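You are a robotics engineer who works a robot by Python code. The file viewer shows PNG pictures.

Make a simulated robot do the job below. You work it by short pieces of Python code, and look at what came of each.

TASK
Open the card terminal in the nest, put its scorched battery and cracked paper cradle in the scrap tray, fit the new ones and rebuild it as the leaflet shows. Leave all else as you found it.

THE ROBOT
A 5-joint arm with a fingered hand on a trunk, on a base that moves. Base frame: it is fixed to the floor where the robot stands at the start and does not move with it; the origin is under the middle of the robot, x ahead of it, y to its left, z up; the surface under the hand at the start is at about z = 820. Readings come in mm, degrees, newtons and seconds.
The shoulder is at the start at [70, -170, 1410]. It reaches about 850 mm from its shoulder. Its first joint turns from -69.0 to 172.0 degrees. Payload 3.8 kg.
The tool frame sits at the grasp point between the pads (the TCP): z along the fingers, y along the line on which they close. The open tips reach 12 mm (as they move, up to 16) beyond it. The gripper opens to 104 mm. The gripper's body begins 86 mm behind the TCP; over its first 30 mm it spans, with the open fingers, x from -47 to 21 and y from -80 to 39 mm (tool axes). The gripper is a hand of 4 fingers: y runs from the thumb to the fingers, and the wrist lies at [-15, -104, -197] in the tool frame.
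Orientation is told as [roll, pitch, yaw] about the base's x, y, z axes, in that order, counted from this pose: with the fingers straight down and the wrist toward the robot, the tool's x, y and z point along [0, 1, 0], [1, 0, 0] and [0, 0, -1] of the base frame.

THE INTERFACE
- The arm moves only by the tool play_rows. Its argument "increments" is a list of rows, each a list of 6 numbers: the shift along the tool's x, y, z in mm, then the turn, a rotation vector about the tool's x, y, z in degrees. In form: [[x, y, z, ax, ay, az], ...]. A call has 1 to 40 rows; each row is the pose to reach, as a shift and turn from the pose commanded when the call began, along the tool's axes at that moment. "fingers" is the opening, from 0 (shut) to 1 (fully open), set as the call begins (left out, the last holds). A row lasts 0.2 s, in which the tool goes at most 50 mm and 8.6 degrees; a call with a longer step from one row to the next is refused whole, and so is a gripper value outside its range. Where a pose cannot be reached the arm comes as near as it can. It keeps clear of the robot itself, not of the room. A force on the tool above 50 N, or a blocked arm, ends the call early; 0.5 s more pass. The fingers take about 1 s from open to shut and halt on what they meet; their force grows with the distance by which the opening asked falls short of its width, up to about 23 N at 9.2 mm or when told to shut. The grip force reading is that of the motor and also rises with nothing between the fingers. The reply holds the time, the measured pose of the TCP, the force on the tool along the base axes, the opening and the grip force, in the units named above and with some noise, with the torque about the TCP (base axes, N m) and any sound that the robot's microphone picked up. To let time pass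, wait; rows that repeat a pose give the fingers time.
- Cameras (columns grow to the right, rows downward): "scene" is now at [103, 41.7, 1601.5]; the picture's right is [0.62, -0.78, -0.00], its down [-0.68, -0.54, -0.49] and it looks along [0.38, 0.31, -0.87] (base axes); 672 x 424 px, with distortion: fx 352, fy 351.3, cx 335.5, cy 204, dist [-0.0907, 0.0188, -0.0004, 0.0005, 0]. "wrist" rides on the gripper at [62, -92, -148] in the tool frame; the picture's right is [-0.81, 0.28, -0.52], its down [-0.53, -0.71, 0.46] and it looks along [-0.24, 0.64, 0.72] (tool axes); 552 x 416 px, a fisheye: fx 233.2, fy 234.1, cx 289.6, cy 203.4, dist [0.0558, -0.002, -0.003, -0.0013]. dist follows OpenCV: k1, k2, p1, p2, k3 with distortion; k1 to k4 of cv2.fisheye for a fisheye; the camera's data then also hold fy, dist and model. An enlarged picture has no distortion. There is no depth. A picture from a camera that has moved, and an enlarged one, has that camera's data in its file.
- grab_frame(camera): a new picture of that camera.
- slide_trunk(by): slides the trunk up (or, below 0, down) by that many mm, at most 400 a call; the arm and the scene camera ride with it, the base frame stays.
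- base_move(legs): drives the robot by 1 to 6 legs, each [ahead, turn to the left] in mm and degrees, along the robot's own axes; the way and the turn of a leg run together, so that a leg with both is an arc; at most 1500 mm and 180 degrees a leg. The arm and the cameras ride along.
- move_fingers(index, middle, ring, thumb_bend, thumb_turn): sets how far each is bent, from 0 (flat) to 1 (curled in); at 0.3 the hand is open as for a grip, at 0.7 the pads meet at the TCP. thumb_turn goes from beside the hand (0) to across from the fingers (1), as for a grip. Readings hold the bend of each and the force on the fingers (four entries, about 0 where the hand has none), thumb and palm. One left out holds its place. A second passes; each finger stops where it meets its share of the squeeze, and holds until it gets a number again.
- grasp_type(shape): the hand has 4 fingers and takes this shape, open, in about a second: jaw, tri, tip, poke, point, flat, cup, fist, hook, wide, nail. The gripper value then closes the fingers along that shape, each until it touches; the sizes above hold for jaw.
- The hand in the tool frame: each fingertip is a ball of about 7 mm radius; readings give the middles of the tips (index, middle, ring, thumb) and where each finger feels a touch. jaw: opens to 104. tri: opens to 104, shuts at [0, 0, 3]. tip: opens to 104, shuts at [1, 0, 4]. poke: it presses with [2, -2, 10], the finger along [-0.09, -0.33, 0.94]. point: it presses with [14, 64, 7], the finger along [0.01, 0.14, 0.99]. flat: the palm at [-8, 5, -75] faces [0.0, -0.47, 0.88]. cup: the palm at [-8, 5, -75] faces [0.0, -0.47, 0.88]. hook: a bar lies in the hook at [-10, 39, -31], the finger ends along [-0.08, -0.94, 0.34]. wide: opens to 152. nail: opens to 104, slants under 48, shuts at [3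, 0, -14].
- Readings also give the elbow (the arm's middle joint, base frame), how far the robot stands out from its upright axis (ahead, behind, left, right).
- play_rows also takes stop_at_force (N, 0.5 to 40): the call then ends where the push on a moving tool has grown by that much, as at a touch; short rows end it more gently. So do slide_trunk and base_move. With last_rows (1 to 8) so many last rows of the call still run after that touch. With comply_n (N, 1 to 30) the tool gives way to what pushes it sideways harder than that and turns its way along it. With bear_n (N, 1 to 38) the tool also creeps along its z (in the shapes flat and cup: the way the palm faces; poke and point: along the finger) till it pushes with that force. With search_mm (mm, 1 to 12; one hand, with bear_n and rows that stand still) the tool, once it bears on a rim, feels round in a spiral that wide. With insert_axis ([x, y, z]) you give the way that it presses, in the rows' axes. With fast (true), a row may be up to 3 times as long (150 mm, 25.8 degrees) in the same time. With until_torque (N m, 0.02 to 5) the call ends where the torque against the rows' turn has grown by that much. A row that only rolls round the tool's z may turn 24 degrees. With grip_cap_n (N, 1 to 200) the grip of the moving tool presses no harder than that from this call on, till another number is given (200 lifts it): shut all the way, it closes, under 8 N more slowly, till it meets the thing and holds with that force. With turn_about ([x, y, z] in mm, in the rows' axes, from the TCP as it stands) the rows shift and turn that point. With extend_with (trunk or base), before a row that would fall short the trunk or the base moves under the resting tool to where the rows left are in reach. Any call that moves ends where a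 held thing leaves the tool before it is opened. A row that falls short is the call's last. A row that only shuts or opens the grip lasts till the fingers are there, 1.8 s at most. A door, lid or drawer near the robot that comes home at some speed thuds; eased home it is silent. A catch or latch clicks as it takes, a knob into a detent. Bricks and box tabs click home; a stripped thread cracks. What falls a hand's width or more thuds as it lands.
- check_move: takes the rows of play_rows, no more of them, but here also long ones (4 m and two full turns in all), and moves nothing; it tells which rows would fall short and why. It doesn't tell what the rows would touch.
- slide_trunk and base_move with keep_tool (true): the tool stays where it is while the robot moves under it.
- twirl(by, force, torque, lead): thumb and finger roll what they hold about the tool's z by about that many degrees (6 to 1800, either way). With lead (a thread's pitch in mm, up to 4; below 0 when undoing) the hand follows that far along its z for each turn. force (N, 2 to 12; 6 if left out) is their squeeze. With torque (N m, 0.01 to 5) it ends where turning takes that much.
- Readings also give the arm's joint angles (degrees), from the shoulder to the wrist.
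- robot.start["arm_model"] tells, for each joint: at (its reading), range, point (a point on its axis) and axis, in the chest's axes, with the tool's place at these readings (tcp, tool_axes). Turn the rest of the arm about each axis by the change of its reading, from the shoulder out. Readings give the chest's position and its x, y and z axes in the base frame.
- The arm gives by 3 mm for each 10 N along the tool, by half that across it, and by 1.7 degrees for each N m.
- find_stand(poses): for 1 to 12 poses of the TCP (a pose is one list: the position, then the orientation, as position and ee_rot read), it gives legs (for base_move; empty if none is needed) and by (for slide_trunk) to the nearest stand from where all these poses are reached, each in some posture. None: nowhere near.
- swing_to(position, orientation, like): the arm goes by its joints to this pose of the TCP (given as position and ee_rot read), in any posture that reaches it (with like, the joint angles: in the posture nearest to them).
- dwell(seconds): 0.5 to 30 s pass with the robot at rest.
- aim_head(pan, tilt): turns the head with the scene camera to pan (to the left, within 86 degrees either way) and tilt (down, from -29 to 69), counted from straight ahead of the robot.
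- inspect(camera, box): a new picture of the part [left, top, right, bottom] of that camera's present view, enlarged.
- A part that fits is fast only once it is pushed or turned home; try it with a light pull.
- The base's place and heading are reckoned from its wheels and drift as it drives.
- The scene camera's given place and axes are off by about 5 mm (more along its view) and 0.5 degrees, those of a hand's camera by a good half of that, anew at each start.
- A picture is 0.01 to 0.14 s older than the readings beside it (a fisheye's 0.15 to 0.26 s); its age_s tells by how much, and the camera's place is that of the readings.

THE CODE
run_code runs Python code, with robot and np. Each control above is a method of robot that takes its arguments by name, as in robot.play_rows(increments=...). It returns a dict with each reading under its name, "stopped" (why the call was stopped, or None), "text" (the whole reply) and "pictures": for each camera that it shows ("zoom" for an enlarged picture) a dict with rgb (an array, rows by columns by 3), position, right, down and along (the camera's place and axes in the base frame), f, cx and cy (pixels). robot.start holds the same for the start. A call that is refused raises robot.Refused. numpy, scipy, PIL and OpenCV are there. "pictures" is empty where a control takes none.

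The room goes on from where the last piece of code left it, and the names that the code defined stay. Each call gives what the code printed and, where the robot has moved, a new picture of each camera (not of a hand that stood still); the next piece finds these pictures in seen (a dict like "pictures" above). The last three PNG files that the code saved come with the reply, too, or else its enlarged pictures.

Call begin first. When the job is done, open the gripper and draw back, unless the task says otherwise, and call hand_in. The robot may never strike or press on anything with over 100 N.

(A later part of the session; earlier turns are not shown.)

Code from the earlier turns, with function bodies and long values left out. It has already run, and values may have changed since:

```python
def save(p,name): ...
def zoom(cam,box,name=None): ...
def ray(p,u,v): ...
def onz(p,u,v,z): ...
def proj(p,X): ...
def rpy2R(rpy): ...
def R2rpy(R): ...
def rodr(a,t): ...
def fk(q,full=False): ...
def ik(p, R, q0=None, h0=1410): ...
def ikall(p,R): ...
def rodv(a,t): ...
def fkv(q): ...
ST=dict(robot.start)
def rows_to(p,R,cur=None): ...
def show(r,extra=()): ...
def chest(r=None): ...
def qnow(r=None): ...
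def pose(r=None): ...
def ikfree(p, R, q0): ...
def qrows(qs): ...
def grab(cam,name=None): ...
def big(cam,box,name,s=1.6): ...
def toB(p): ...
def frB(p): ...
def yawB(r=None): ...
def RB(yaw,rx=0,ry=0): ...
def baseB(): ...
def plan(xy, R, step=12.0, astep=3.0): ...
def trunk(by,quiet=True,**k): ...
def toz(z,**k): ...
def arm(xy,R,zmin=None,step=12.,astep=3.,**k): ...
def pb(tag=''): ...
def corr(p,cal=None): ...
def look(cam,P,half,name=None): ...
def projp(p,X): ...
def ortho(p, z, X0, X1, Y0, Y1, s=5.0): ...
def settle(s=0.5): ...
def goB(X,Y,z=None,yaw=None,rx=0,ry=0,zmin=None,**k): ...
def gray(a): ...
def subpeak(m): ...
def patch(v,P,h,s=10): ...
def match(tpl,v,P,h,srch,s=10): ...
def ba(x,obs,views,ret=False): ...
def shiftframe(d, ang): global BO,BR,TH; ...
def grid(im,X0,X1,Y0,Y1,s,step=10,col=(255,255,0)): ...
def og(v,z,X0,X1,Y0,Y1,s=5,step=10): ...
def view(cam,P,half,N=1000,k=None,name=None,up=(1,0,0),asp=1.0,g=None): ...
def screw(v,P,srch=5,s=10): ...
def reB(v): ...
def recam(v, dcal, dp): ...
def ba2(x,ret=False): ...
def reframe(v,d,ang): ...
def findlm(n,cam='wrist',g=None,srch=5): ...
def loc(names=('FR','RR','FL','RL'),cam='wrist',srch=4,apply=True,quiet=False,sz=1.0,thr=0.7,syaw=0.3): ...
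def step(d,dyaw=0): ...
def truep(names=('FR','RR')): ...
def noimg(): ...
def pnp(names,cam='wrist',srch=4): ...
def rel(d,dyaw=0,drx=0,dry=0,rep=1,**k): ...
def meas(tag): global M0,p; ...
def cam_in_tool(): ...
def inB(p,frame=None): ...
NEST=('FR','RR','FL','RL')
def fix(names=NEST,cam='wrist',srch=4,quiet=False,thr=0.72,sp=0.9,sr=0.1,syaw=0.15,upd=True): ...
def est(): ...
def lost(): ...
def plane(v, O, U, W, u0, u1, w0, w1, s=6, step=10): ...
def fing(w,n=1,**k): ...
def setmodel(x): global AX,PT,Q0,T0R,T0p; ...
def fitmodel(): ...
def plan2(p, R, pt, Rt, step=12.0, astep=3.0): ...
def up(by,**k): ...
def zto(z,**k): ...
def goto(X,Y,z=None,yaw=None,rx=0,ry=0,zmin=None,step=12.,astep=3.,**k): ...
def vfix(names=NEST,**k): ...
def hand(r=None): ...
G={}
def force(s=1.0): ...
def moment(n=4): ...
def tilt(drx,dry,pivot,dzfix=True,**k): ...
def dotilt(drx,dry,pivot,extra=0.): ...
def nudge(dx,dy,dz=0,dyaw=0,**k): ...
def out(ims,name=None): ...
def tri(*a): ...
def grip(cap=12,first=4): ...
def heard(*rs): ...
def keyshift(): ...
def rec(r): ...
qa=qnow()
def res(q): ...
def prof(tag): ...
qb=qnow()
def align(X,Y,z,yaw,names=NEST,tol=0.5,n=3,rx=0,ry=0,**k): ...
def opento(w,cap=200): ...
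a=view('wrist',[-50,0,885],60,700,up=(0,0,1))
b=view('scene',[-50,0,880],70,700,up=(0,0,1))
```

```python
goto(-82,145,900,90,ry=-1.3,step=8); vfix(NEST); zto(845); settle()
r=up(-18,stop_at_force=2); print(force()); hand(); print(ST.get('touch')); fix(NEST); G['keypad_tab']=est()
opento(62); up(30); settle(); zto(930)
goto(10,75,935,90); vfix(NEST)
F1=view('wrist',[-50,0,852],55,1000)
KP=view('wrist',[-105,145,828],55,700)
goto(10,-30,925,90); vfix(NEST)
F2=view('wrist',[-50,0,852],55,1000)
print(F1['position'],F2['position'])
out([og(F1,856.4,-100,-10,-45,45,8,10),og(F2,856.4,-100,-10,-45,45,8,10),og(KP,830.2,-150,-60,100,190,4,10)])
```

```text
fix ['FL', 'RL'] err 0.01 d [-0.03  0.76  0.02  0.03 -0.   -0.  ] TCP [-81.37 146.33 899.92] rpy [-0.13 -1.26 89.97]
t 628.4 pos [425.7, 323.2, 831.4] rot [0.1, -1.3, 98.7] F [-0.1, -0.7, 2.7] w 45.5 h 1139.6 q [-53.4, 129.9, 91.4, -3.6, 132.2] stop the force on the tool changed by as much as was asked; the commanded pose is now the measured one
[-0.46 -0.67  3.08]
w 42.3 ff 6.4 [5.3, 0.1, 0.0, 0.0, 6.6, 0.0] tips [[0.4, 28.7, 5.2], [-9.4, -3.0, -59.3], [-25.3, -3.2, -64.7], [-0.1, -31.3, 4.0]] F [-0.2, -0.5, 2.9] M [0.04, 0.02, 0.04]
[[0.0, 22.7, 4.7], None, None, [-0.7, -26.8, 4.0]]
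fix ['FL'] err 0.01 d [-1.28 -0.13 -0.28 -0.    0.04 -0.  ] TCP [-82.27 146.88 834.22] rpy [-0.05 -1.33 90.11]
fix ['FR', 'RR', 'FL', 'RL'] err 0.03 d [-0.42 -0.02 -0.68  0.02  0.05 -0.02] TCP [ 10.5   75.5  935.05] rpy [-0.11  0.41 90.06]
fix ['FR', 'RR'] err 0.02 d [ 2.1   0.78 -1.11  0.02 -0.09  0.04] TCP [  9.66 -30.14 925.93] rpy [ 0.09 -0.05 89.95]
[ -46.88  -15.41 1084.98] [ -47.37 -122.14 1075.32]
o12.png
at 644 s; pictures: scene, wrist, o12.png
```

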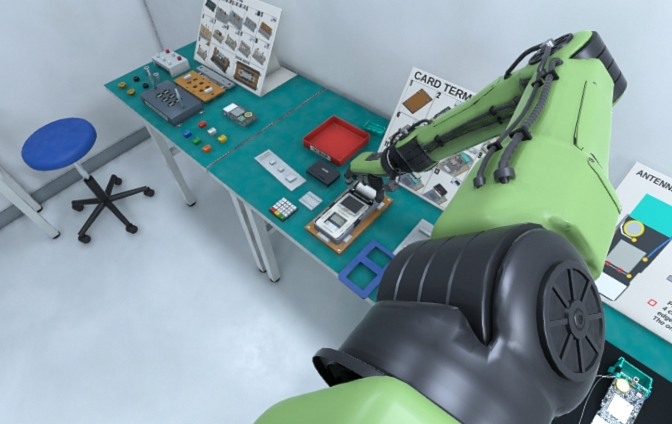

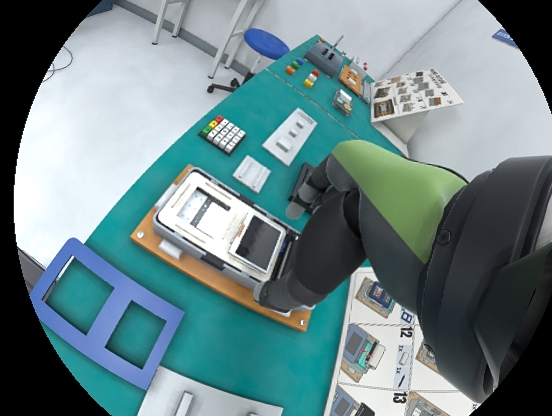

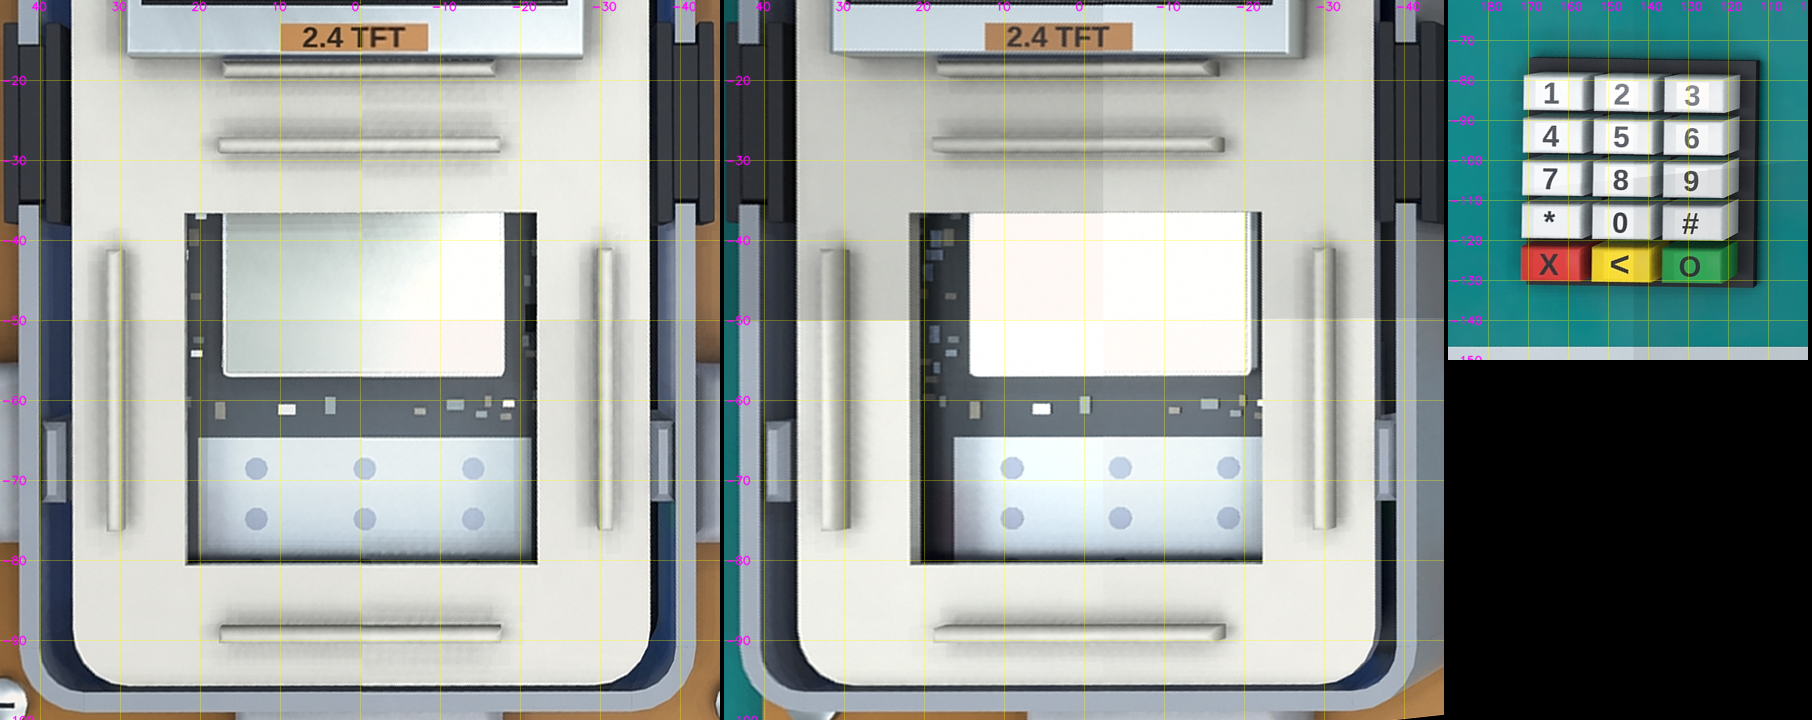

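```python
g=grab('scene'); g['cam']='scene'; gb=inB(g); P=onz(gb,240,113,824); print(P)
v=view('scene',P,80,900,k=1)
a=og(v,826,P[0]-70,P[0]+70,P[1]-75,P[1]+75,5,10)
LN=np.array([np.sin(np.radians(25)),0,np.cos(np.radians(25))])
goto(100,-60,1010,90); settle()
b=view('wrist',[235,-150,985],130,1500,up=(0,0,1),asp=0.8)
out([a,b['rgb']])
```

```text
[ 91.51 561.4  824.  ]
o13.png
at 649 s; pictures: scene, wrist
```

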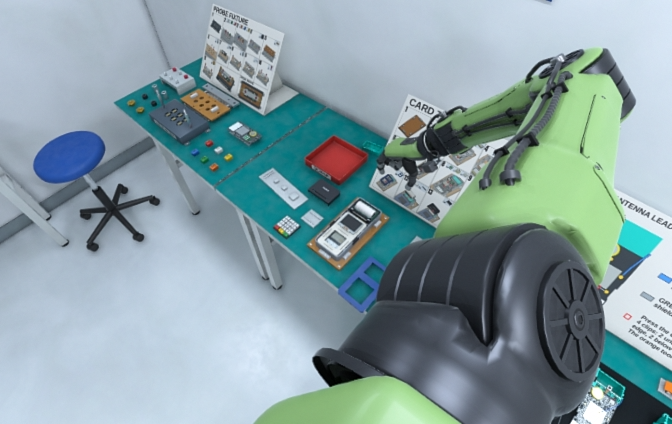

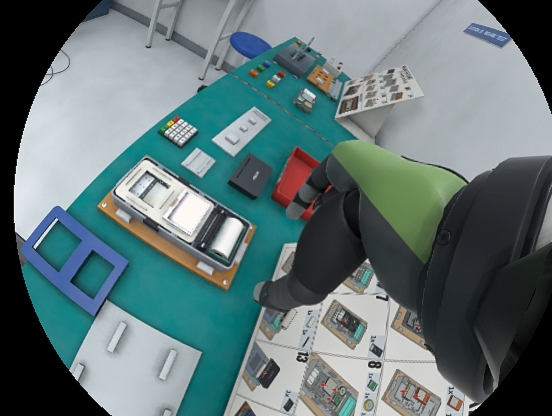

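View /workdir/runs/start0/o13.png

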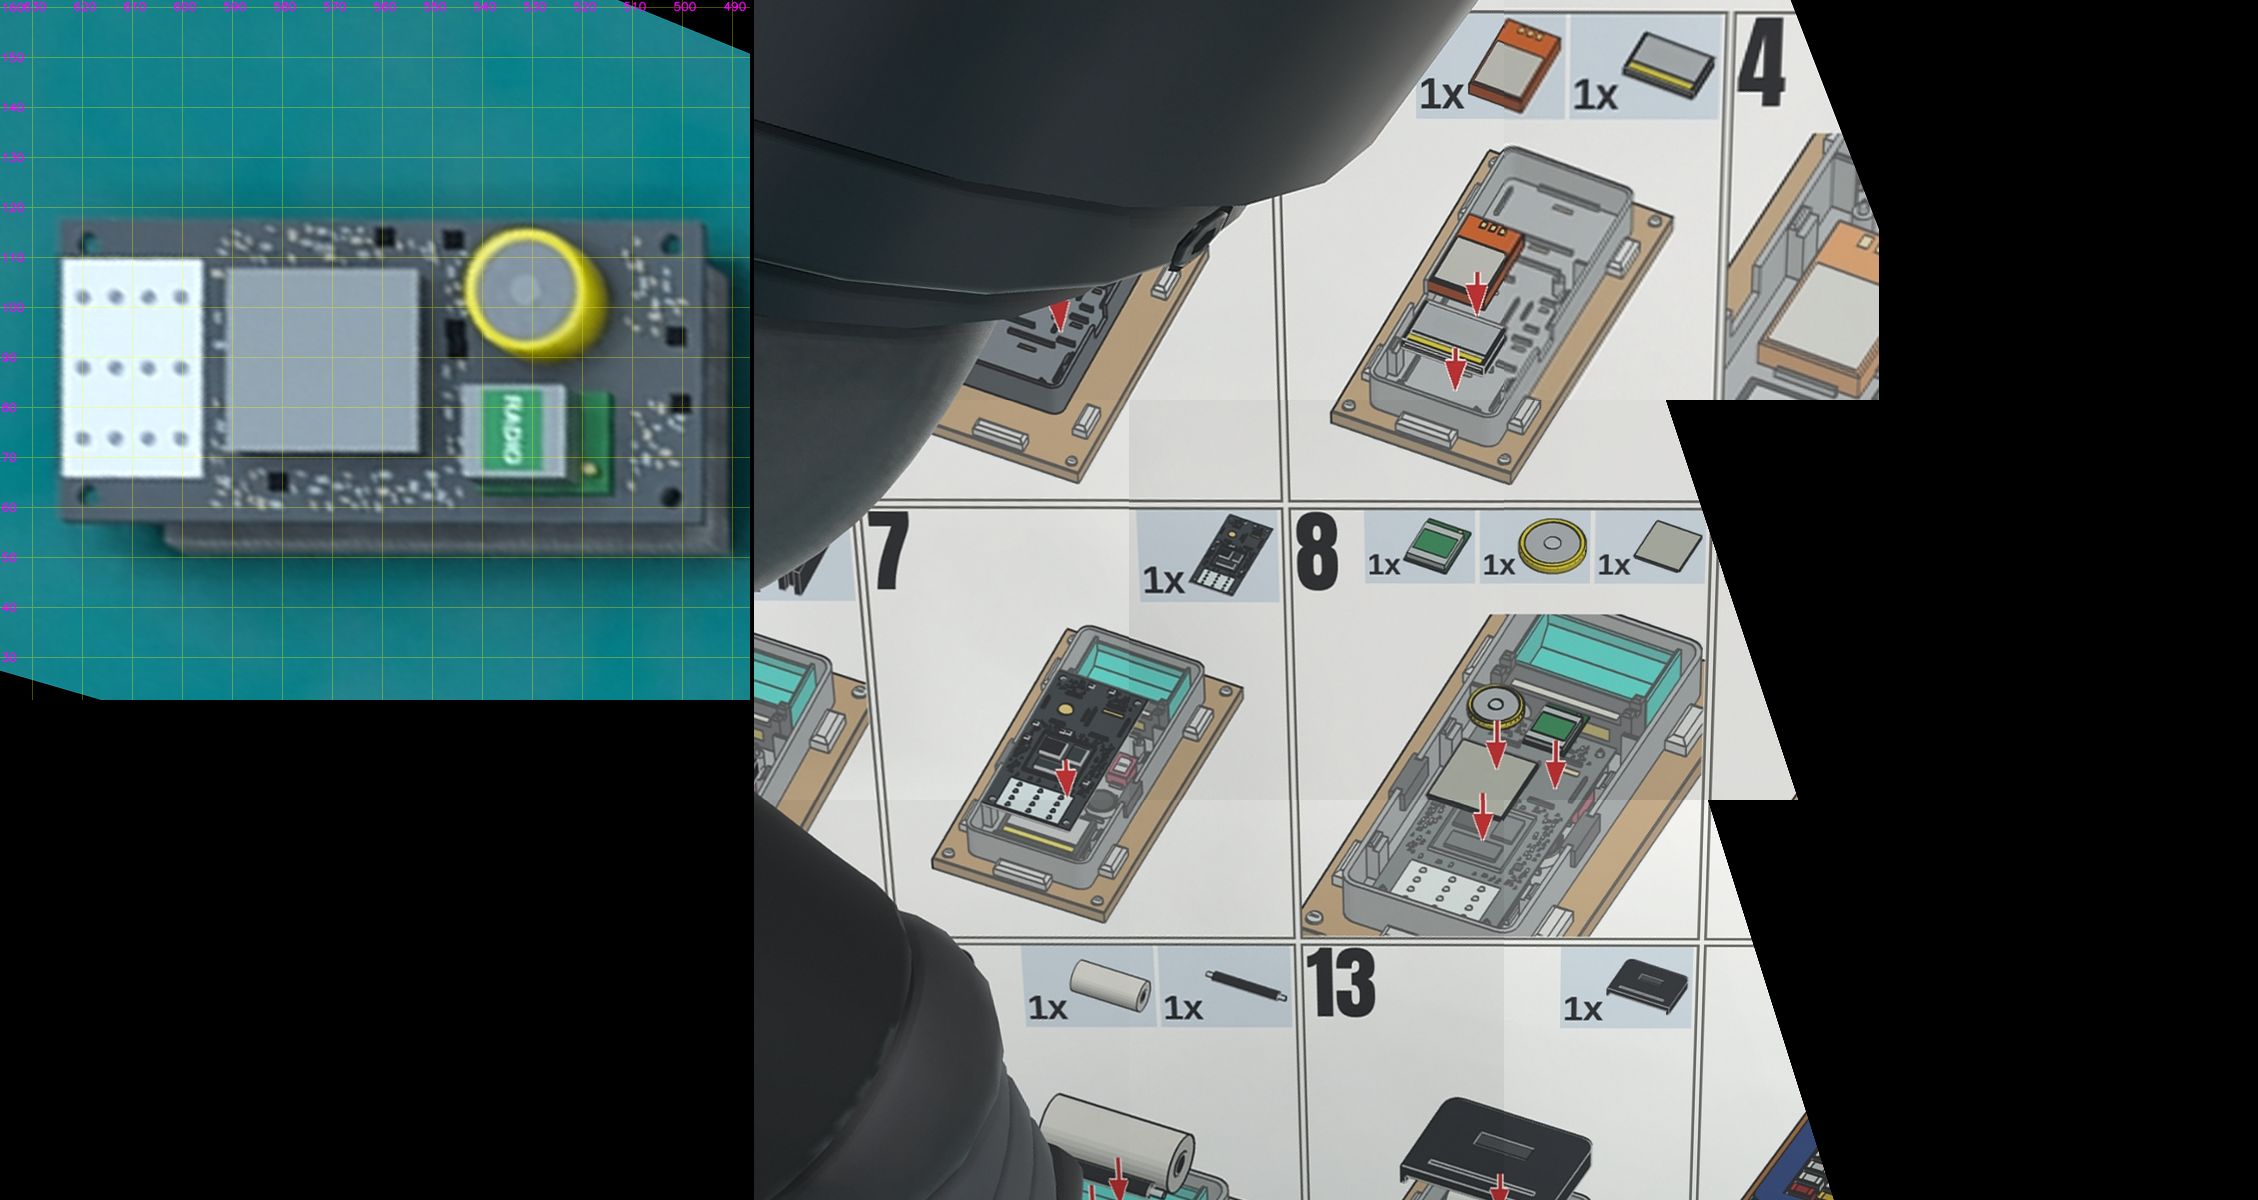

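```python
rec(robot.grasp_type(shape='tri')); opento(30); opento(8,6); hand()
goto(-63.5,0,960,90); align(-63.5,0,885,90)
zto(870); r=zto(860,stop_at_force=1.8); print(force()); fix(NEST); hand(); print(ST.get('touch'))
up(0.6)
a=view('wrist',[-60,0,858],45,700,up=(0,0,1)); b=view('scene',[-60,0,858],55,700,up=(0,0,1)); out([a['rgb'],b['rgb']])
```

```text
w 7.1 ff 0.1 [0.0, 0.1, 0.0, 0.1, 0.0, 0.1] tips [[8.2, 11.0, 3.9], [-8.3, 10.7, 4.3], [-24.4, -7.1, -56.1], [-0.6, -12.4, 3.2]] F [-0.1, 0.5, -0.8] M [0.0, 0.02, -0.01]
aligned [-63.99   0.11 884.92] [ 0.08  0.07 89.92] tries 2
t 664.9 pos [464.3, 179.8, 862.6] rot [0.1, 0.2, 98.6] F [-0.4, -0.6, 0.4] w 7.6 h 1275.3 q [-53.4, 100.9, 105.3, -17.1, 103.4] stop the force on the tool changed by as much as was asked; the commanded pose is now the measured one
[-0.15 -0.02 -0.26]
fix ['FR', 'RR', 'FL'] err 0.03 d [0.08 0.44 0.6  0.04 0.03 0.05] TCP [-63.73   0.11 862.02] rpy [ 0.07  0.1  89.92]
w 7.6 ff 0.0 [0.1, 0.1, 0.1, 0.1, 0.1, 0.0] tips [[8.2, 11.0, 3.9], [-8.3, 10.7, 4.3], [-24.4, -7.1, -56.1], [-0.6, -12.4, 3.2]] F [-0.3, 1.2, 0.2] M [0.01, -0.01, -0.02]
None
o14.png
at 667 s; pictures: scene, wrist, o14.png
```

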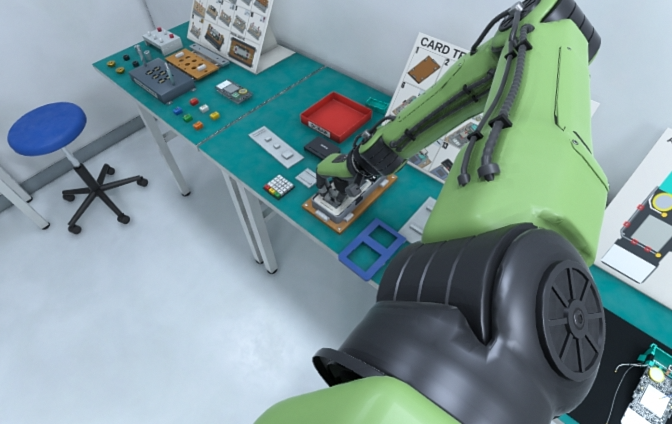

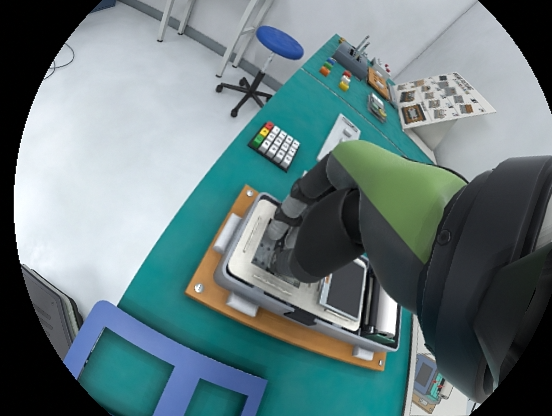

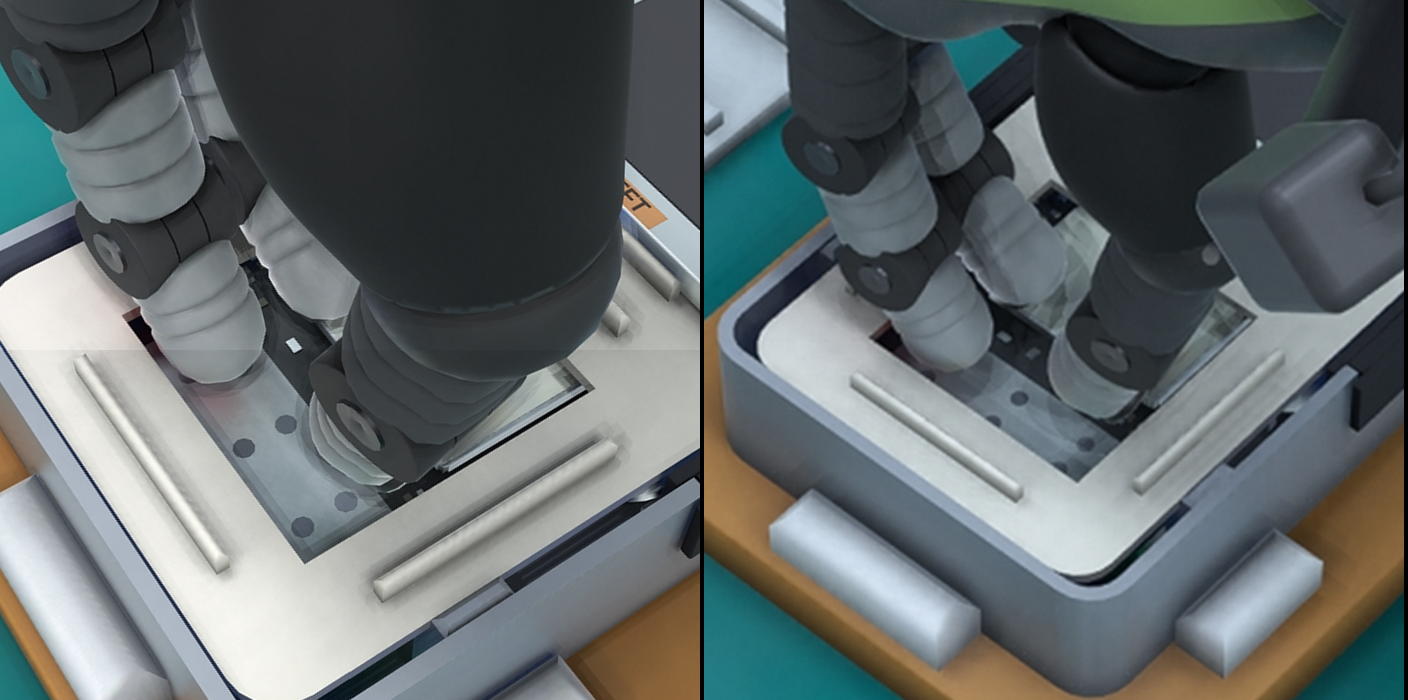

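```python
up(-0.6)
for w in (14,18,22,26):
    opento(w,200); print(w,force(0.6),ST['width'],ST['finger forces'],ST['fingertips'],ST.get('touch'))
    if ST['finger forces'][4]>6: break
fix(NEST); noimg()
```

```text
14 [ 0.05  0.27 -0.04] 12.8 [0.0, 0.2, 0.0, 0.0, 0.0, 0.0] [[8.5, 14.4, 3.7], [-8.7, 14.0, 3.2], [-24.4, -7.1, -56.1], [-2.0, -15.2, 2.6]] None
   >> 670.4 heard: snap
18 [ 0.43 -0.13  4.5 ] 18.8 [1.1, 3.9, 0.1, 0.0, 2.5, 0.0] [[9.8, 15.4, 3.7], [-9.5, 15.5, 4.2], [-24.4, -7.1, -56.1], [0.0, -16.2, 2.6]] [[6.4, 21.1, 8.5], [-9.1, 21.1, 8.1], None, [3.5, -22.9, 8.1]]
22 [ 1.37 -3.   10.4 ] 22.2 [5.0, 8.2, 0.0, 0.0, 8.2, 0.0] [[9.0, 17.4, 4.1], [-9.1, 17.5, 4.2], [-24.4, -7.1, -56.1], [0.2, -19.2, 2.8]] [[4.6, 20.6, 9.2], [-8.7, 19.9, 10.7], None, [4.2, -24.1, 10.6]]
fix ['FR', 'RR', 'FL'] err 0.01 d [-0.3  -1.16 -0.81 -0.04  0.04  0.02] TCP [-64.48   1.56 865.33] rpy [-0.08 -0.33 89.79]
at 675 s; pictures: scene, wrist, a.png
```

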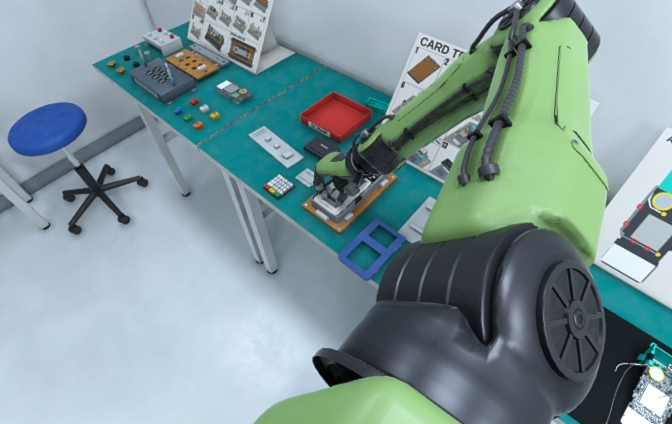

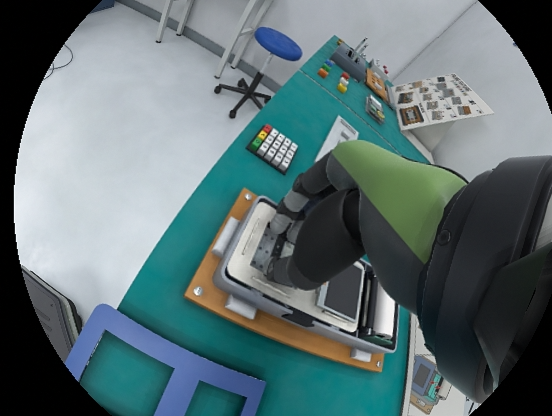

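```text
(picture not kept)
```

```python
opento(8,6); up(40); goto(-60,0,960,90); settle()
def mf(**k):
    r=rec(robot.move_fingers(**{a:float(b) for a,b in k.items()})); return r
FT={}
for sh in ('jaw','tip'):
    rec(robot.grasp_type(shape=sh)); fing(1,2,grip_cap_n=200); mf(thumb_bend=0.2,thumb_turn=0.3); FT[sh]=[]
    for b in ((0,.1,.2,.3,.4,.5,.6,.7,.8,.9) if sh=='jaw' else (.3,.5,.6,.7)):
        mf(index=b,middle=(b if sh=='jaw' else .95),ring=b); r=settle(); FT[sh].append((b,r['bend'],r['fingertips'])); print(sh,b,r['bend'],r['fingertips'][:3])
rec(robot.grasp_type(shape='jaw')); mf(index=0.1,middle=0.1,ring=0.1)
for tt in (1,.8,.6):
    for b in (0,.3,.5,.7,.85,1):
        mf(thumb_bend=b,thumb_turn=tt); r=settle(); print('thumb',b,tt,r['bend'][3:],r['fingertips'][3])
```

```text
jaw 0 [0.14, 0.01, 0.0, 0.25, 0.33] [[9.7, 78.3, -7.9], [-10.6, 105.1, -18.0], [-32.6, 98.6, -24.0]]
jaw 0.1 [0.08, 0.1, 0.1, 0.26, 0.33] [[10.4, 87.0, -13.9], [-10.8, 93.1, -8.5], [-30.8, 86.6, -12.9]]
jaw 0.2 [0.2, 0.2, 0.2, 0.17, 0.32] [[7.4, 72.2, -4.2], [-11.3, 76.0, 0.6], [-28.6, 73.7, -5.0]]
jaw 0.3 [0.3, 0.3, 0.3, 0.21, 0.31] [[5.6, 58.7, 2.1], [-10.8, 58.5, 4.5], [-27.3, 59.1, 0.6]]
jaw 0.4 [0.34, 0.4, 0.4, 0.24, 0.33] [[6.2, 53.8, 4.1], [-10.8, 45.9, 3.2], [-27.6, 46.1, -0.3]]
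jaw 0.5 [0.5, 0.5, 0.5, 0.21, 0.31] [[6.4, 33.1, 3.7], [-10.3, 33.1, 3.9], [-27.9, 33.5, -0.7]]
jaw 0.6 [0.6, 0.6, 0.6, 0.2, 0.31] [[6.5, 20.2, 4.0], [-11.4, 19.9, 3.4], [-27.7, 20.4, -0.1]]
jaw 0.7 [0.69, 0.7, 0.7, 0.2, 0.32] [[6.0, 6.9, 4.0], [-10.9, 7.7, 4.3], [-27.6, 7.3, 0.2]]
jaw 0.8 [0.77, 0.8, 0.8, 0.2, 0.31] [[5.2, -7.2, -7.3], [-10.3, -9.8, -15.9], [-23.6, -11.0, -19.5]]
jaw 0.9 [0.87, 0.9, 0.9, 0.2, 0.31] [[4.0, -17.1, -29.6], [-8.4, -14.2, -39.7], [-23.7, -16.9, -43.7]]
tip 0.3 [0.31, 0.95, 0.74, 0.29, 0.3] [[6.0, 57.8, 3.1], [-10.1, -11.2, -48.7], [-26.5, 14.0, -21.1]]
tip 0.5 [0.38, 0.95, 0.56, 0.28, 0.31] [[6.4, 44.2, 7.6], [-10.1, -11.2, -48.7], [-27.3, 28.5, -3.1]]
tip 0.6 [0.51, 0.95, 0.6, 0.28, 0.31] [[6.2, 28.3, 6.4], [-10.1, -11.2, -48.7], [-28.0, 20.1, 0.6]]
tip 0.7 [0.7, 0.95, 0.7, 0.25, 0.3] [[5.3, 7.2, 3.8], [-10.1, -11.2, -48.7], [-27.9, 8.5, -1.0]]
thumb 0 1 [0.02, 0.95] [2.8, -78.3, -7.5]
thumb 0.3 1 [0.31, 0.99] [-0.5, -59.7, 1.2]
thumb 0.5 1 [0.33, 1.0] [-0.9, -50.0, 3.0]
thumb 0.7 1 [0.79, 1.0] [-3.5, -23.4, 6.3]
thumb 0.85 1 [0.87, 1.0] [1.3, -4.9, 3.8]
thumb 1 1 [1.0, 0.62] [17.2, 29.8, -22.1]
thumb 0 0.8 [0.06, 0.79] [32.3, -78.9, -11.4]
thumb 0.3 0.8 [0.31, 0.81] [31.1, -61.2, -2.1]
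thumb 0.5 0.8 [0.2, 0.87] [29.6, -51.9, -0.7]
thumb 0.7 0.8 [0.78, 0.89] [25.1, -23.7, 4.5]
thumb 0.85 0.8 [0.86, 0.62] [26.1, 7.5, -4.5]
thumb 1 0.8 [1.0, 0.23] [29.7, 35.6, -39.2]
thumb 0 0.6 [0.17, 0.47] [73.4, -67.8, -28.3]
thumb 0.3 0.6 [0.32, 0.62] [59.6, -59.4, -13.3]
thumb 0.5 0.6 [0.32, 0.67] [56.7, -48.8, -9.1]
thumb 0.7 0.6 [0.75, 0.49] [48.1, -14.2, -4.5]
thumb 0.85 0.6 [0.96, 0.38] [44.5, 14.0, -17.0]
thumb 1 0.6 [1.0, 0.27] [33.6, 38.4, -41.9]
at 740 s; pictures: scene, wrist
```

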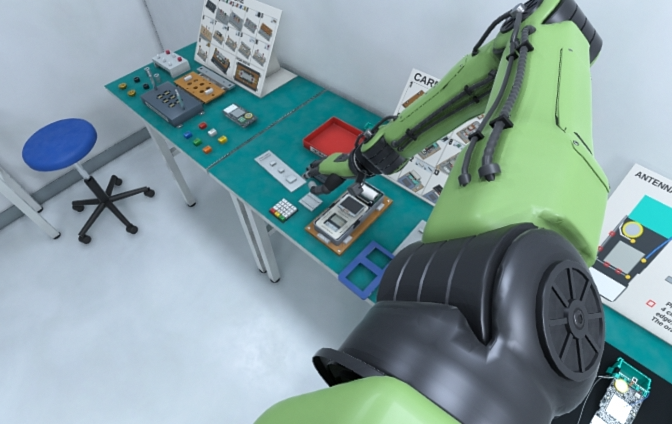

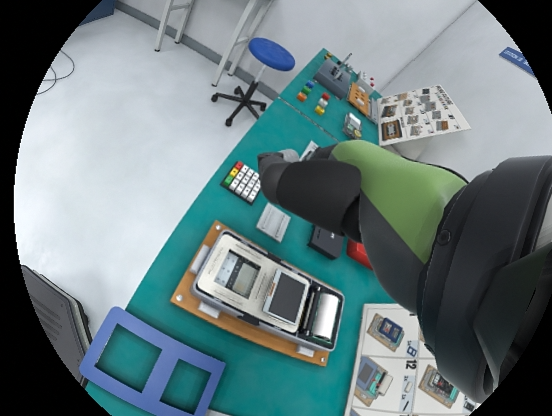

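```python
rec(robot.grasp_type(shape='jaw'))
def mf2(n=2,**k):
    for i in range(n): r=mf(**k)
    return settle()
r=mf2(3,index=.97,middle=.97,ring=.7,thumb_bend=.3,thumb_turn=1); print(r['bend'],r['fingertips'])
for b,tt in [(.7,1),(.8,1),(.85,1),(.88,1),(.91,1),(.88,.96),(.88,.92),(.88,.88),(.88,1)]:
    r=mf2(thumb_bend=b,thumb_turn=tt); print(b,tt,r['bend'],r['fingertips'][2:],r['finger forces'])
p,R=est()
a=view('wrist',p+[10,0,10],55,700,up=(0,0,1)); b=view('scene',p+[10,0,20],65,700,up=(0,0,1)); out([a['rgb'],b['rgb']])
```

```text
[0.89, 0.96, 0.7, 0.33, 0.99] [[4.6, -17.9, -35.4], [-9.4, -10.4, -51.4], [-26.8, 6.4, 0.3], [0.4, -59.4, 2.5]]
0.7 1 [0.97, 0.97, 0.7, 0.74, 1.0] [[-26.8, 6.4, 0.3], [0.7, -9.0, 4.4]] [0.0, 0.1, 0.1, 0.0, 0.0, 0.0]
0.8 1 [0.97, 0.97, 0.7, 0.81, 0.99] [[-26.8, 6.4, 0.3], [1.5, 7.4, -5.1]] [0.0, 0.0, 0.1, 0.1, 0.0, 0.0]
0.85 1 [0.97, 0.97, 0.7, 0.82, 0.99] [[-26.8, 6.4, 0.3], [2.6, 10.9, -7.1]] [0.0, 0.0, 0.0, 0.0, 0.1, 0.0]
0.88 1 [0.97, 0.97, 0.7, 0.82, 0.98] [[-26.8, 6.4, 0.3], [2.6, 10.9, -7.1]] [0.0, 0.0, 0.0, 0.0, 0.0, 0.0]
0.91 1 [0.97, 0.97, 0.7, 0.83, 0.98] [[-26.8, 6.4, 0.3], [3.9, 13.2, -9.3]] [0.0, 0.1, 0.0, 0.0, 0.0, 0.1]
0.88 0.96 [0.97, 0.97, 0.7, 0.83, 0.96] [[-26.8, 6.4, 0.3], [5.1, 12.2, -7.6]] [0.0, 0.0, 0.1, 0.1, 0.0, 0.0]
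0.88 0.92 [0.97, 0.97, 0.7, 0.83, 0.92] [[-26.8, 6.4, 0.3], [11.4, 12.1, -8.4]] [0.0, 0.0, 0.0, 0.0, 0.0, 0.0]
0.88 0.88 [0.97, 0.97, 0.7, 0.85, 0.89] [[-26.8, 6.4, 0.3], [15.7, 14.4, -9.8]] [0.0, 0.1, 0.0, 0.0, 0.0, 0.0]
0.88 1 [0.97, 0.97, 0.7, 0.84, 0.92] [[-26.8, 6.4, 0.3], [11.0, 14.9, -9.5]] [0.0, 0.0, 0.0, 0.0, 0.0, 0.0]
o15.png
at 768 s; pictures: scene, wrist, o15.png
```

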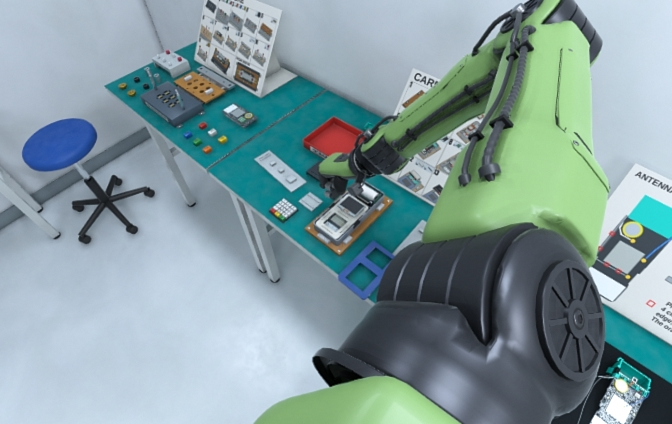

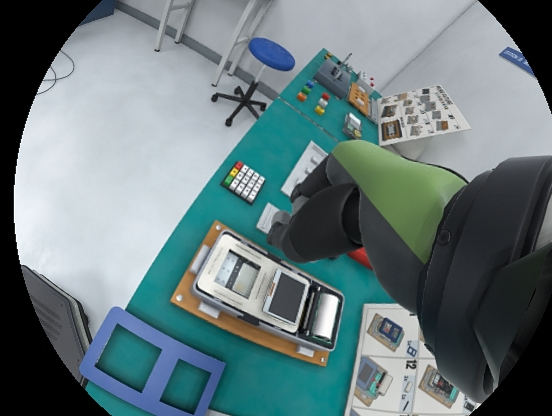

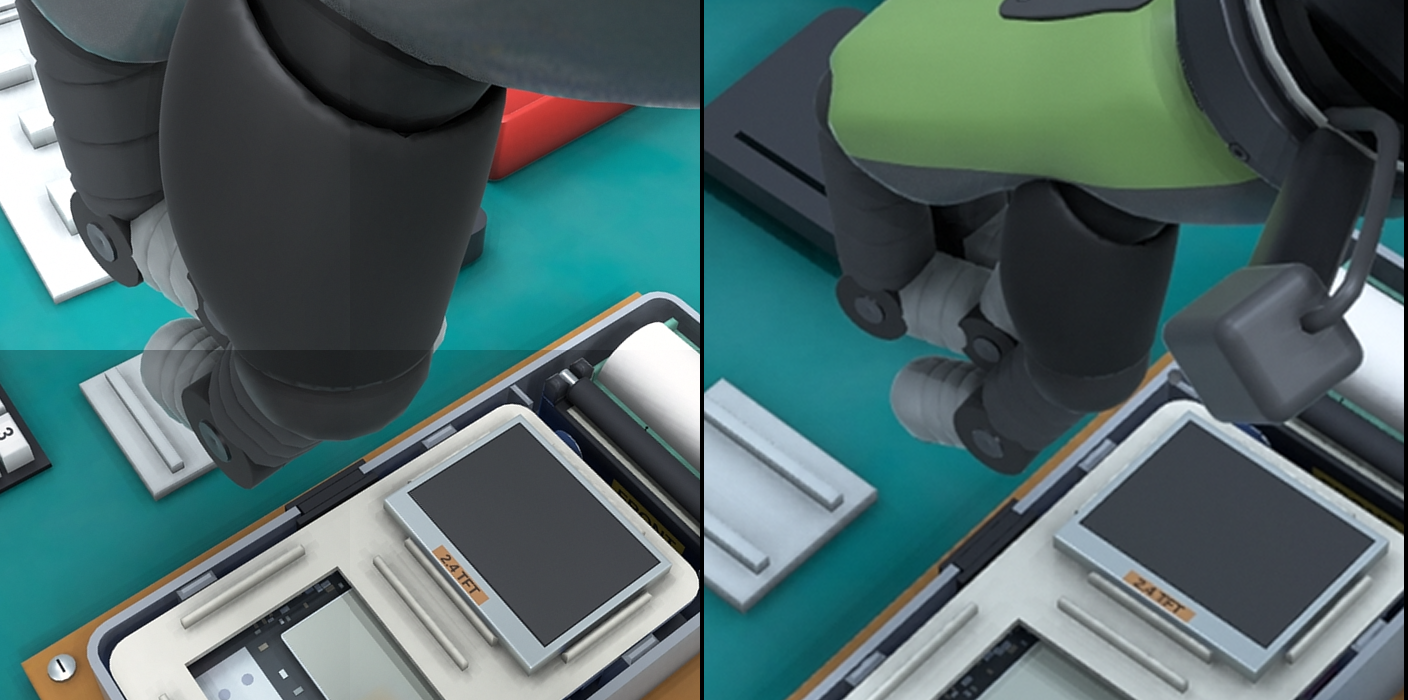

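```python
r=mf2(3,thumb_bend=.4,thumb_turn=1); print(r['bend'],r['fingertips'][2:])
r=mf2(2,thumb_bend=.7,ring=.71); print(r['bend'],r['fingertips'][2:])
r=mf2(2,thumb_bend=.735); print(r['bend'],r['fingertips'][2:])
def tipsB():
    p,R=est(); return p+np.array(ST['fingertips'])@R.T
def touchB():
    p,R=est(); return [None if t is None else np.round(p+R@np.array(t),1) for t in (ST.get('touch') or [])]
T=np.array(ST['fingertips']); mid=(T[2]+T[3])/2; print(mid)
noimg()
```

```text
[0.97, 0.97, 0.7, 0.34, 1.0] [[-26.8, 6.4, 0.3], [0.3, -47.2, 3.1]]
[0.97, 0.97, 0.71, 0.73, 1.0] [[-28.3, 4.0, -2.1], [-0.5, -7.9, 2.7]]
[0.97, 0.97, 0.71, 0.75, 1.0] [[-28.3, 4.0, -2.1], [1.4, -2.5, 1.9]]
[-13.45   0.75  -0.1 ]
at 776 s; pictures: scene, wrist, a.png
```

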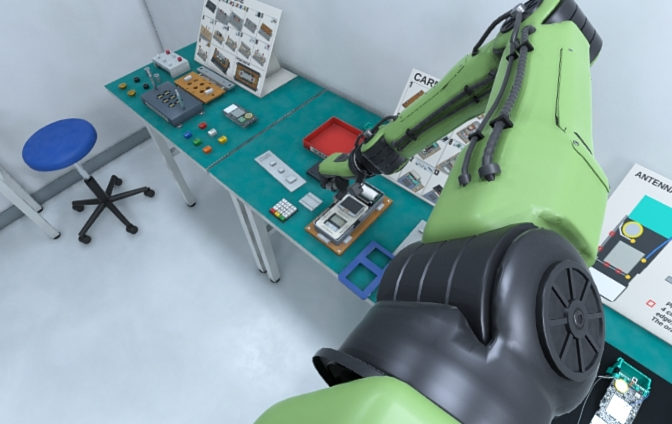

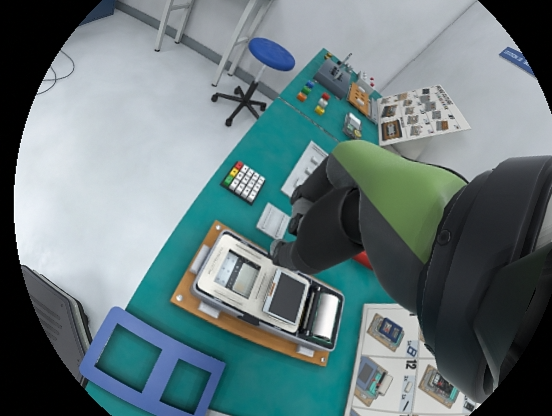

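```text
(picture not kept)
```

```python
goto(-70.9,-0.8,900,90,rx=6); align(-70.9,-0.8,878,90,rx=6)
zto(867); r=zto(857,stop_at_force=2.5); print(force()); fix(NEST); hand(); print(tipsB()[2:],touchB())
a=view('wrist',[-60,0,858],45,700,up=(0,0,1)); b=view('scene',[-60,0,858],55,700,up=(0,0,1)); out([a['rgb'],b['rgb']])
```

```text
aligned [-70.29  -0.68 878.8 ] [ 6.11  0.33 90.03] tries 3
t 786.4 pos [458.1, 179.4, 858.6] rot [5.9, 0.2, 98.5] F [1.9, 1.5, 5.0] w 39.8 h 1271.3 q [-52.5, 99.4, 102.7, -9.7, 105.3] stop the force on the tool changed by as much as was asked; the commanded pose is now the measured one
[-0.18 -0.56  3.79]
fix ['FR', 'RR', 'FL'] err 0.03 d [ 0.33 -1.6  -0.57 -0.04  0.04 -0.  ] TCP [-71.46  -0.56 859.94] rpy [ 5.96  0.29 90.06]
w 39.8 ff 2.4 [0.0, 0.1, 4.0, 0.1, 0.0, 0.0] tips [[4.5, -8.8, -53.3], [-8.7, -10.7, -53.0], [-28.9, 6.9, -1.6], [1.4, -2.5, 1.9]] F [-0.3, 1.4, 4.3] M [0.03, -0.12, 0.03]
[[-42.56   6.36 858.49]
 [-73.05  -3.07 858.21]] [None, None, array([-40.2,   5. , 851.4]), None]
o16.png
at 787 s; pictures: scene, wrist, o16.png
```

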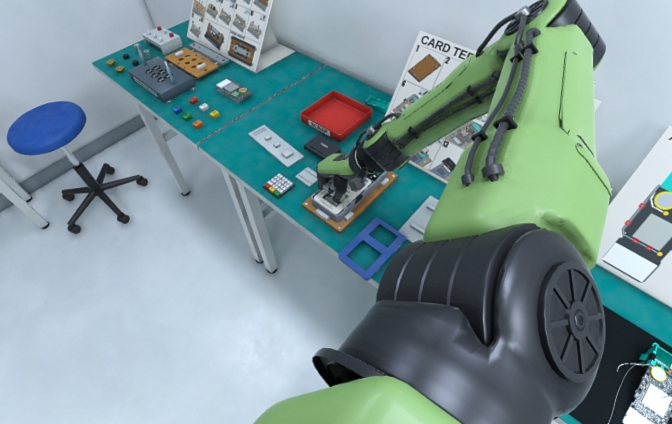

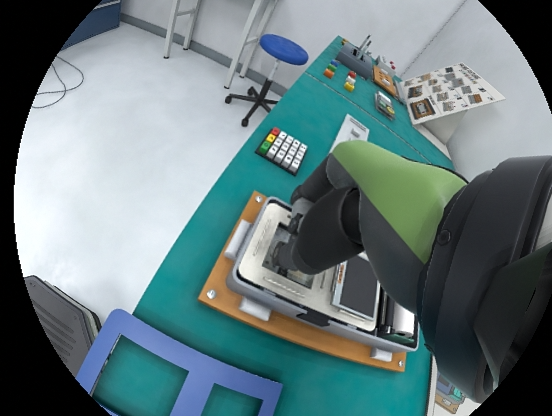

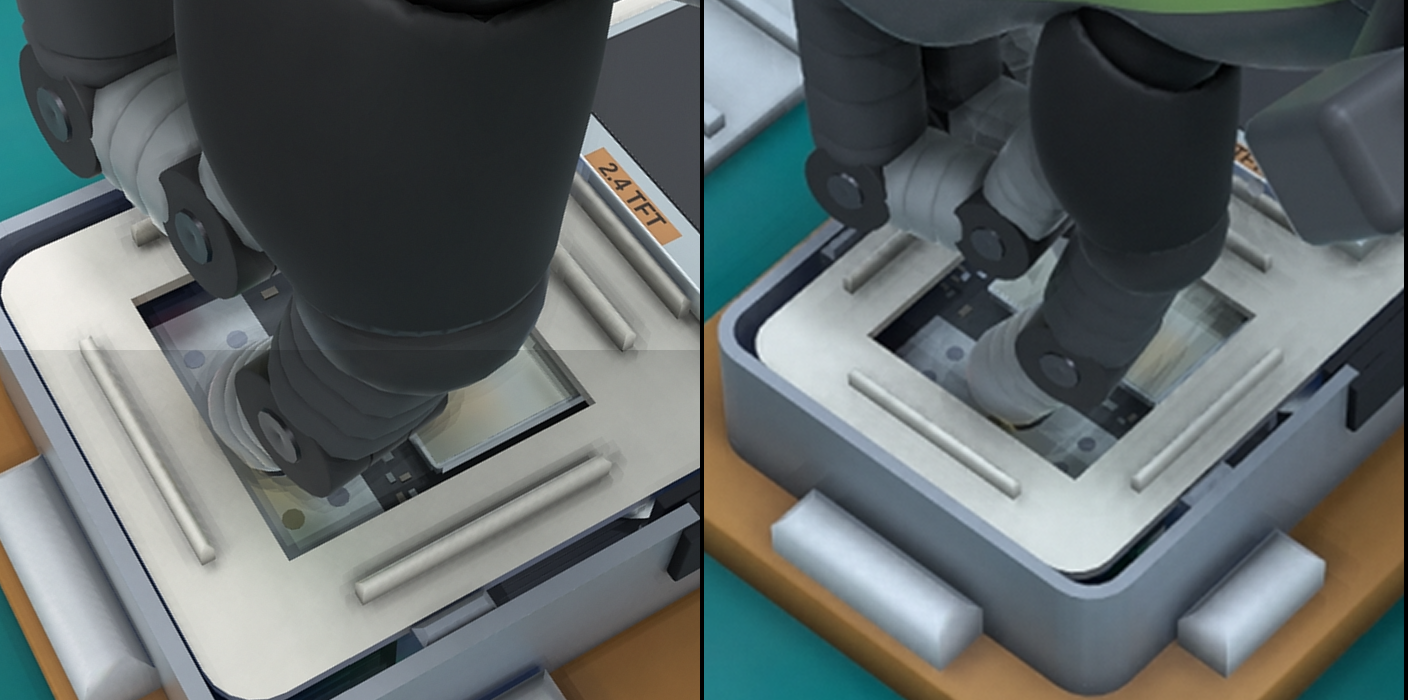

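```python
up(2.5); vfix(NEST,quiet=True); goto(-71.2,-0.6,861.5,90,rx=3); vfix(NEST,quiet=True)
r=up(-5,stop_at_force=1.8); print(force()); fix(NEST); print(tipsB()[2:],touchB())
if force()[2]>2: up(0.7)
for tt in (0.97,0.94,0.91):
    r=mf2(1,thumb_turn=tt); print(tt,force(0.6),ST['bend'],ST['finger forces'],tipsB()[2:].ravel(),touchB())
    if ST['finger forces'][4]>5: break
noimg()
```

```text
t 792.4 pos [457.0, 179.8, 856.0] rot [2.9, -0.1, 98.7] F [-0.1, -0.2, 1.0] w 36.8 h 1269.5 q [-52.8, 100.0, 104.9, -14.3, 104.1] stop the force on the tool changed by as much as was asked; the commanded pose is now the measured one
[ 0.5  -0.39  3.18]
fix ['FR', 'RR', 'FL'] err 0.05 d [ 0.1   1.4  -0.12 -0.03 -0.11  0.02] TCP [-70.54   0.11 858.19] rpy [ 2.68 -0.13 89.94]
[[-42.05   6.48 859.28]
 [-71.21   1.41 860.83]] [None, None, array([-38.9,   4.3, 850.8]), None]
0.97 [0.4  0.34 1.98] [0.97, 0.97, 0.71, 0.77, 0.96] [0.0, 0.1, 0.3, 0.0, 2.8, 0.1] [-42.37   5.38 858.89 -75.54   2.81 862.54] [None, None, None, array([-80. ,   3.8, 855.9])]
0.94 [0.14 0.71 1.93] [0.97, 0.97, 0.71, 0.75, 0.92] [0.1, 0.0, 1.2, 0.0, 0.0, 0.0] [-40.57   5.68 858.81 -81.43   7.91 866.93] [None, None, array([-36.2,   3.3, 853.1]), None]
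0.91 [0.17 0.28 1.58] [0.97, 0.97, 0.71, 0.76, 0.87] [0.0, 0.0, 0.8, 0.0, 0.3, 0.0] [-41.68   5.18 858.66 -87.08   6.01 868.29] [None, None, array([-35.7,   5.7, 856.7]), None]
at 802 s; pictures: scene, wrist, a.png
```

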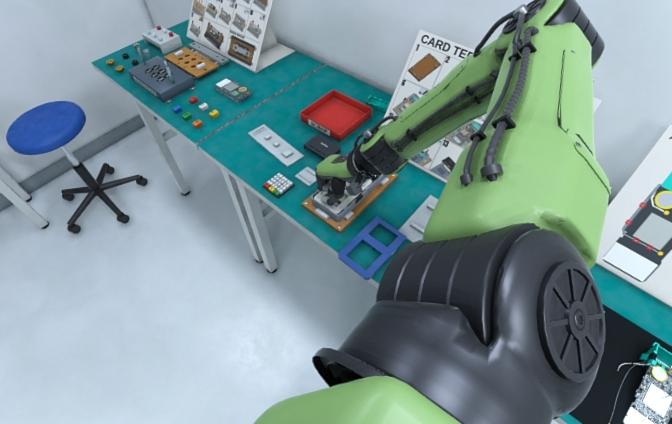

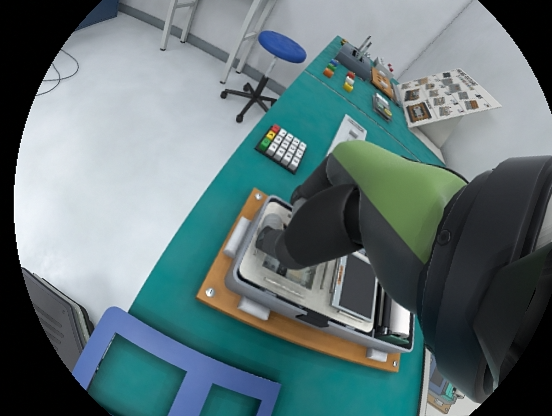

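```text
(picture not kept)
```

```python
up(30); 
for b in (0.66,0.70):
    mf2(3,thumb_bend=.4,thumb_turn=1)
    r=mf2(2,thumb_bend=b); print(b,r['bend'][3:],r['fingertips'][2:])
    r=settle(3); print(b,r['bend'][3:],r['fingertips'][3])
    for tt in (0.97,0.94,0.91,1.0):
        r=mf2(1,thumb_bend=b,thumb_turn=tt); print('  ',tt,r['bend'][3:],r['fingertips'][3]); r=settle(2); print('     ',r['bend'][3:],r['fingertips'][3])
noimg()
```

```text
t 802.4 pos [457.5, 179.2, 856.9] rot [3.0, 0.0, 98.6] F [-0.2, 0.2, 0.5] w 33.2 h 1270.2 q [-52.8, 100.0, 104.9, -14.3, 104.1] stop the held thing left the tool; the commanded pose is now the measured one
   !! stopped: the held thing left the tool; the commanded pose is now the measured one
0.66 [0.52, 1.0] [[-28.2, 4.6, -1.0], [6.8, -22.8, 0.6]]
0.66 [0.55, 1.0] [6.1, -19.5, -0.1]
   0.97 [0.46, 1.0] [6.3, -17.9, 2.1]
      [0.46, 1.0] [6.3, -17.9, 2.1]
   0.94 [0.53, 1.0] [7.8, -20.8, 1.6]
      [0.55, 1.0] [9.7, -20.8, -2.0]
   0.91 [0.5, 1.0] [9.2, -17.2, 0.3]
      [0.51, 1.0] [9.2, -17.2, 0.3]
   1.0 [0.49, 1.0] [8.1, -18.3, 2.1]
      [0.49, 1.0] [8.1, -18.3, 2.1]
0.7 [0.73, 0.98] [[-28.2, 4.6, -1.0], [4.9, -4.8, 0.7]]
0.7 [0.73, 0.98] [4.9, -4.8, 0.7]
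   0.97 [0.66, 0.98] [7.3, -7.4, -3.0]
      [0.59, 1.0] [-9.5, -13.0, -3.4]
   0.94 [0.47, 1.0] [2.8, -10.6, 1.3]
      [0.52, 1.0] [3.0, -12.9, 1.2]
   >> 844.9 heard: pop
   0.91 [0.49, 1.0] [4.0, -14.4, 1.8]
      [0.49, 1.0] [4.0, -14.4, 1.8]
   1.0 [0.47, 1.0] [5.6, -16.3, 2.0]
      [0.47, 1.0] [5.6, -16.3, 2.0]
at 851 s; pictures: scene, wrist, a.png
```

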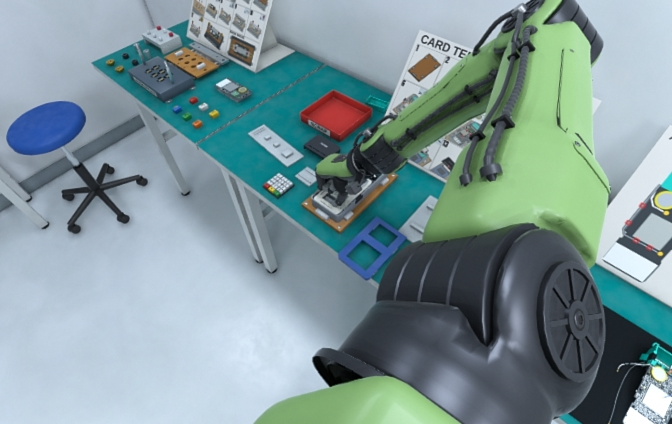

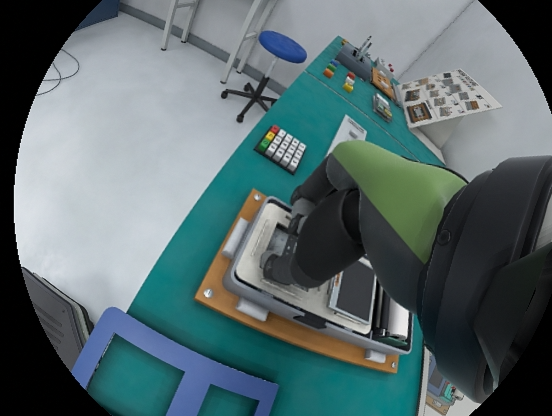

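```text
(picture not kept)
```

```python
print(force()); hand(); fix(NEST); print(tipsB()[2:],touchB())
a=view('wrist',[-40,0,858],75,900,up=(0,0,1)); b=view('scene',[-40,0,858],85,900,up=(0,0,1)); out([a['rgb'],b['rgb']])
```

```text
[3.2  1.88 3.83]
w 40.3 ff 4.6 [0.0, 0.0, 0.9, 0.0, 7.1, 0.0] tips [[4.4, -9.7, -53.4], [-8.7, -10.7, -53.0], [-27.2, 4.0, -2.1], [5.6, -16.3, 2.0]] F [3.2, 3.0, 5.9] M [-0.06, -0.06, 0.04]
fix ['FR', 'RR', 'FL'] err 0.03 d [-0.46  0.12 -0.21  0.01  0.06  0.01] TCP [-69.9    0.89 858.78] rpy [ 2.86  0.06 90.05]
[[-42.64   4.92 859.51]
 [-75.58 -15.41 857.08]] [None, None, array([-36.5,   5.1, 854.8]), array([-77.9, -17.1, 853.7])]
o17.png
at 852 s; pictures: scene, wrist, o17.png
```

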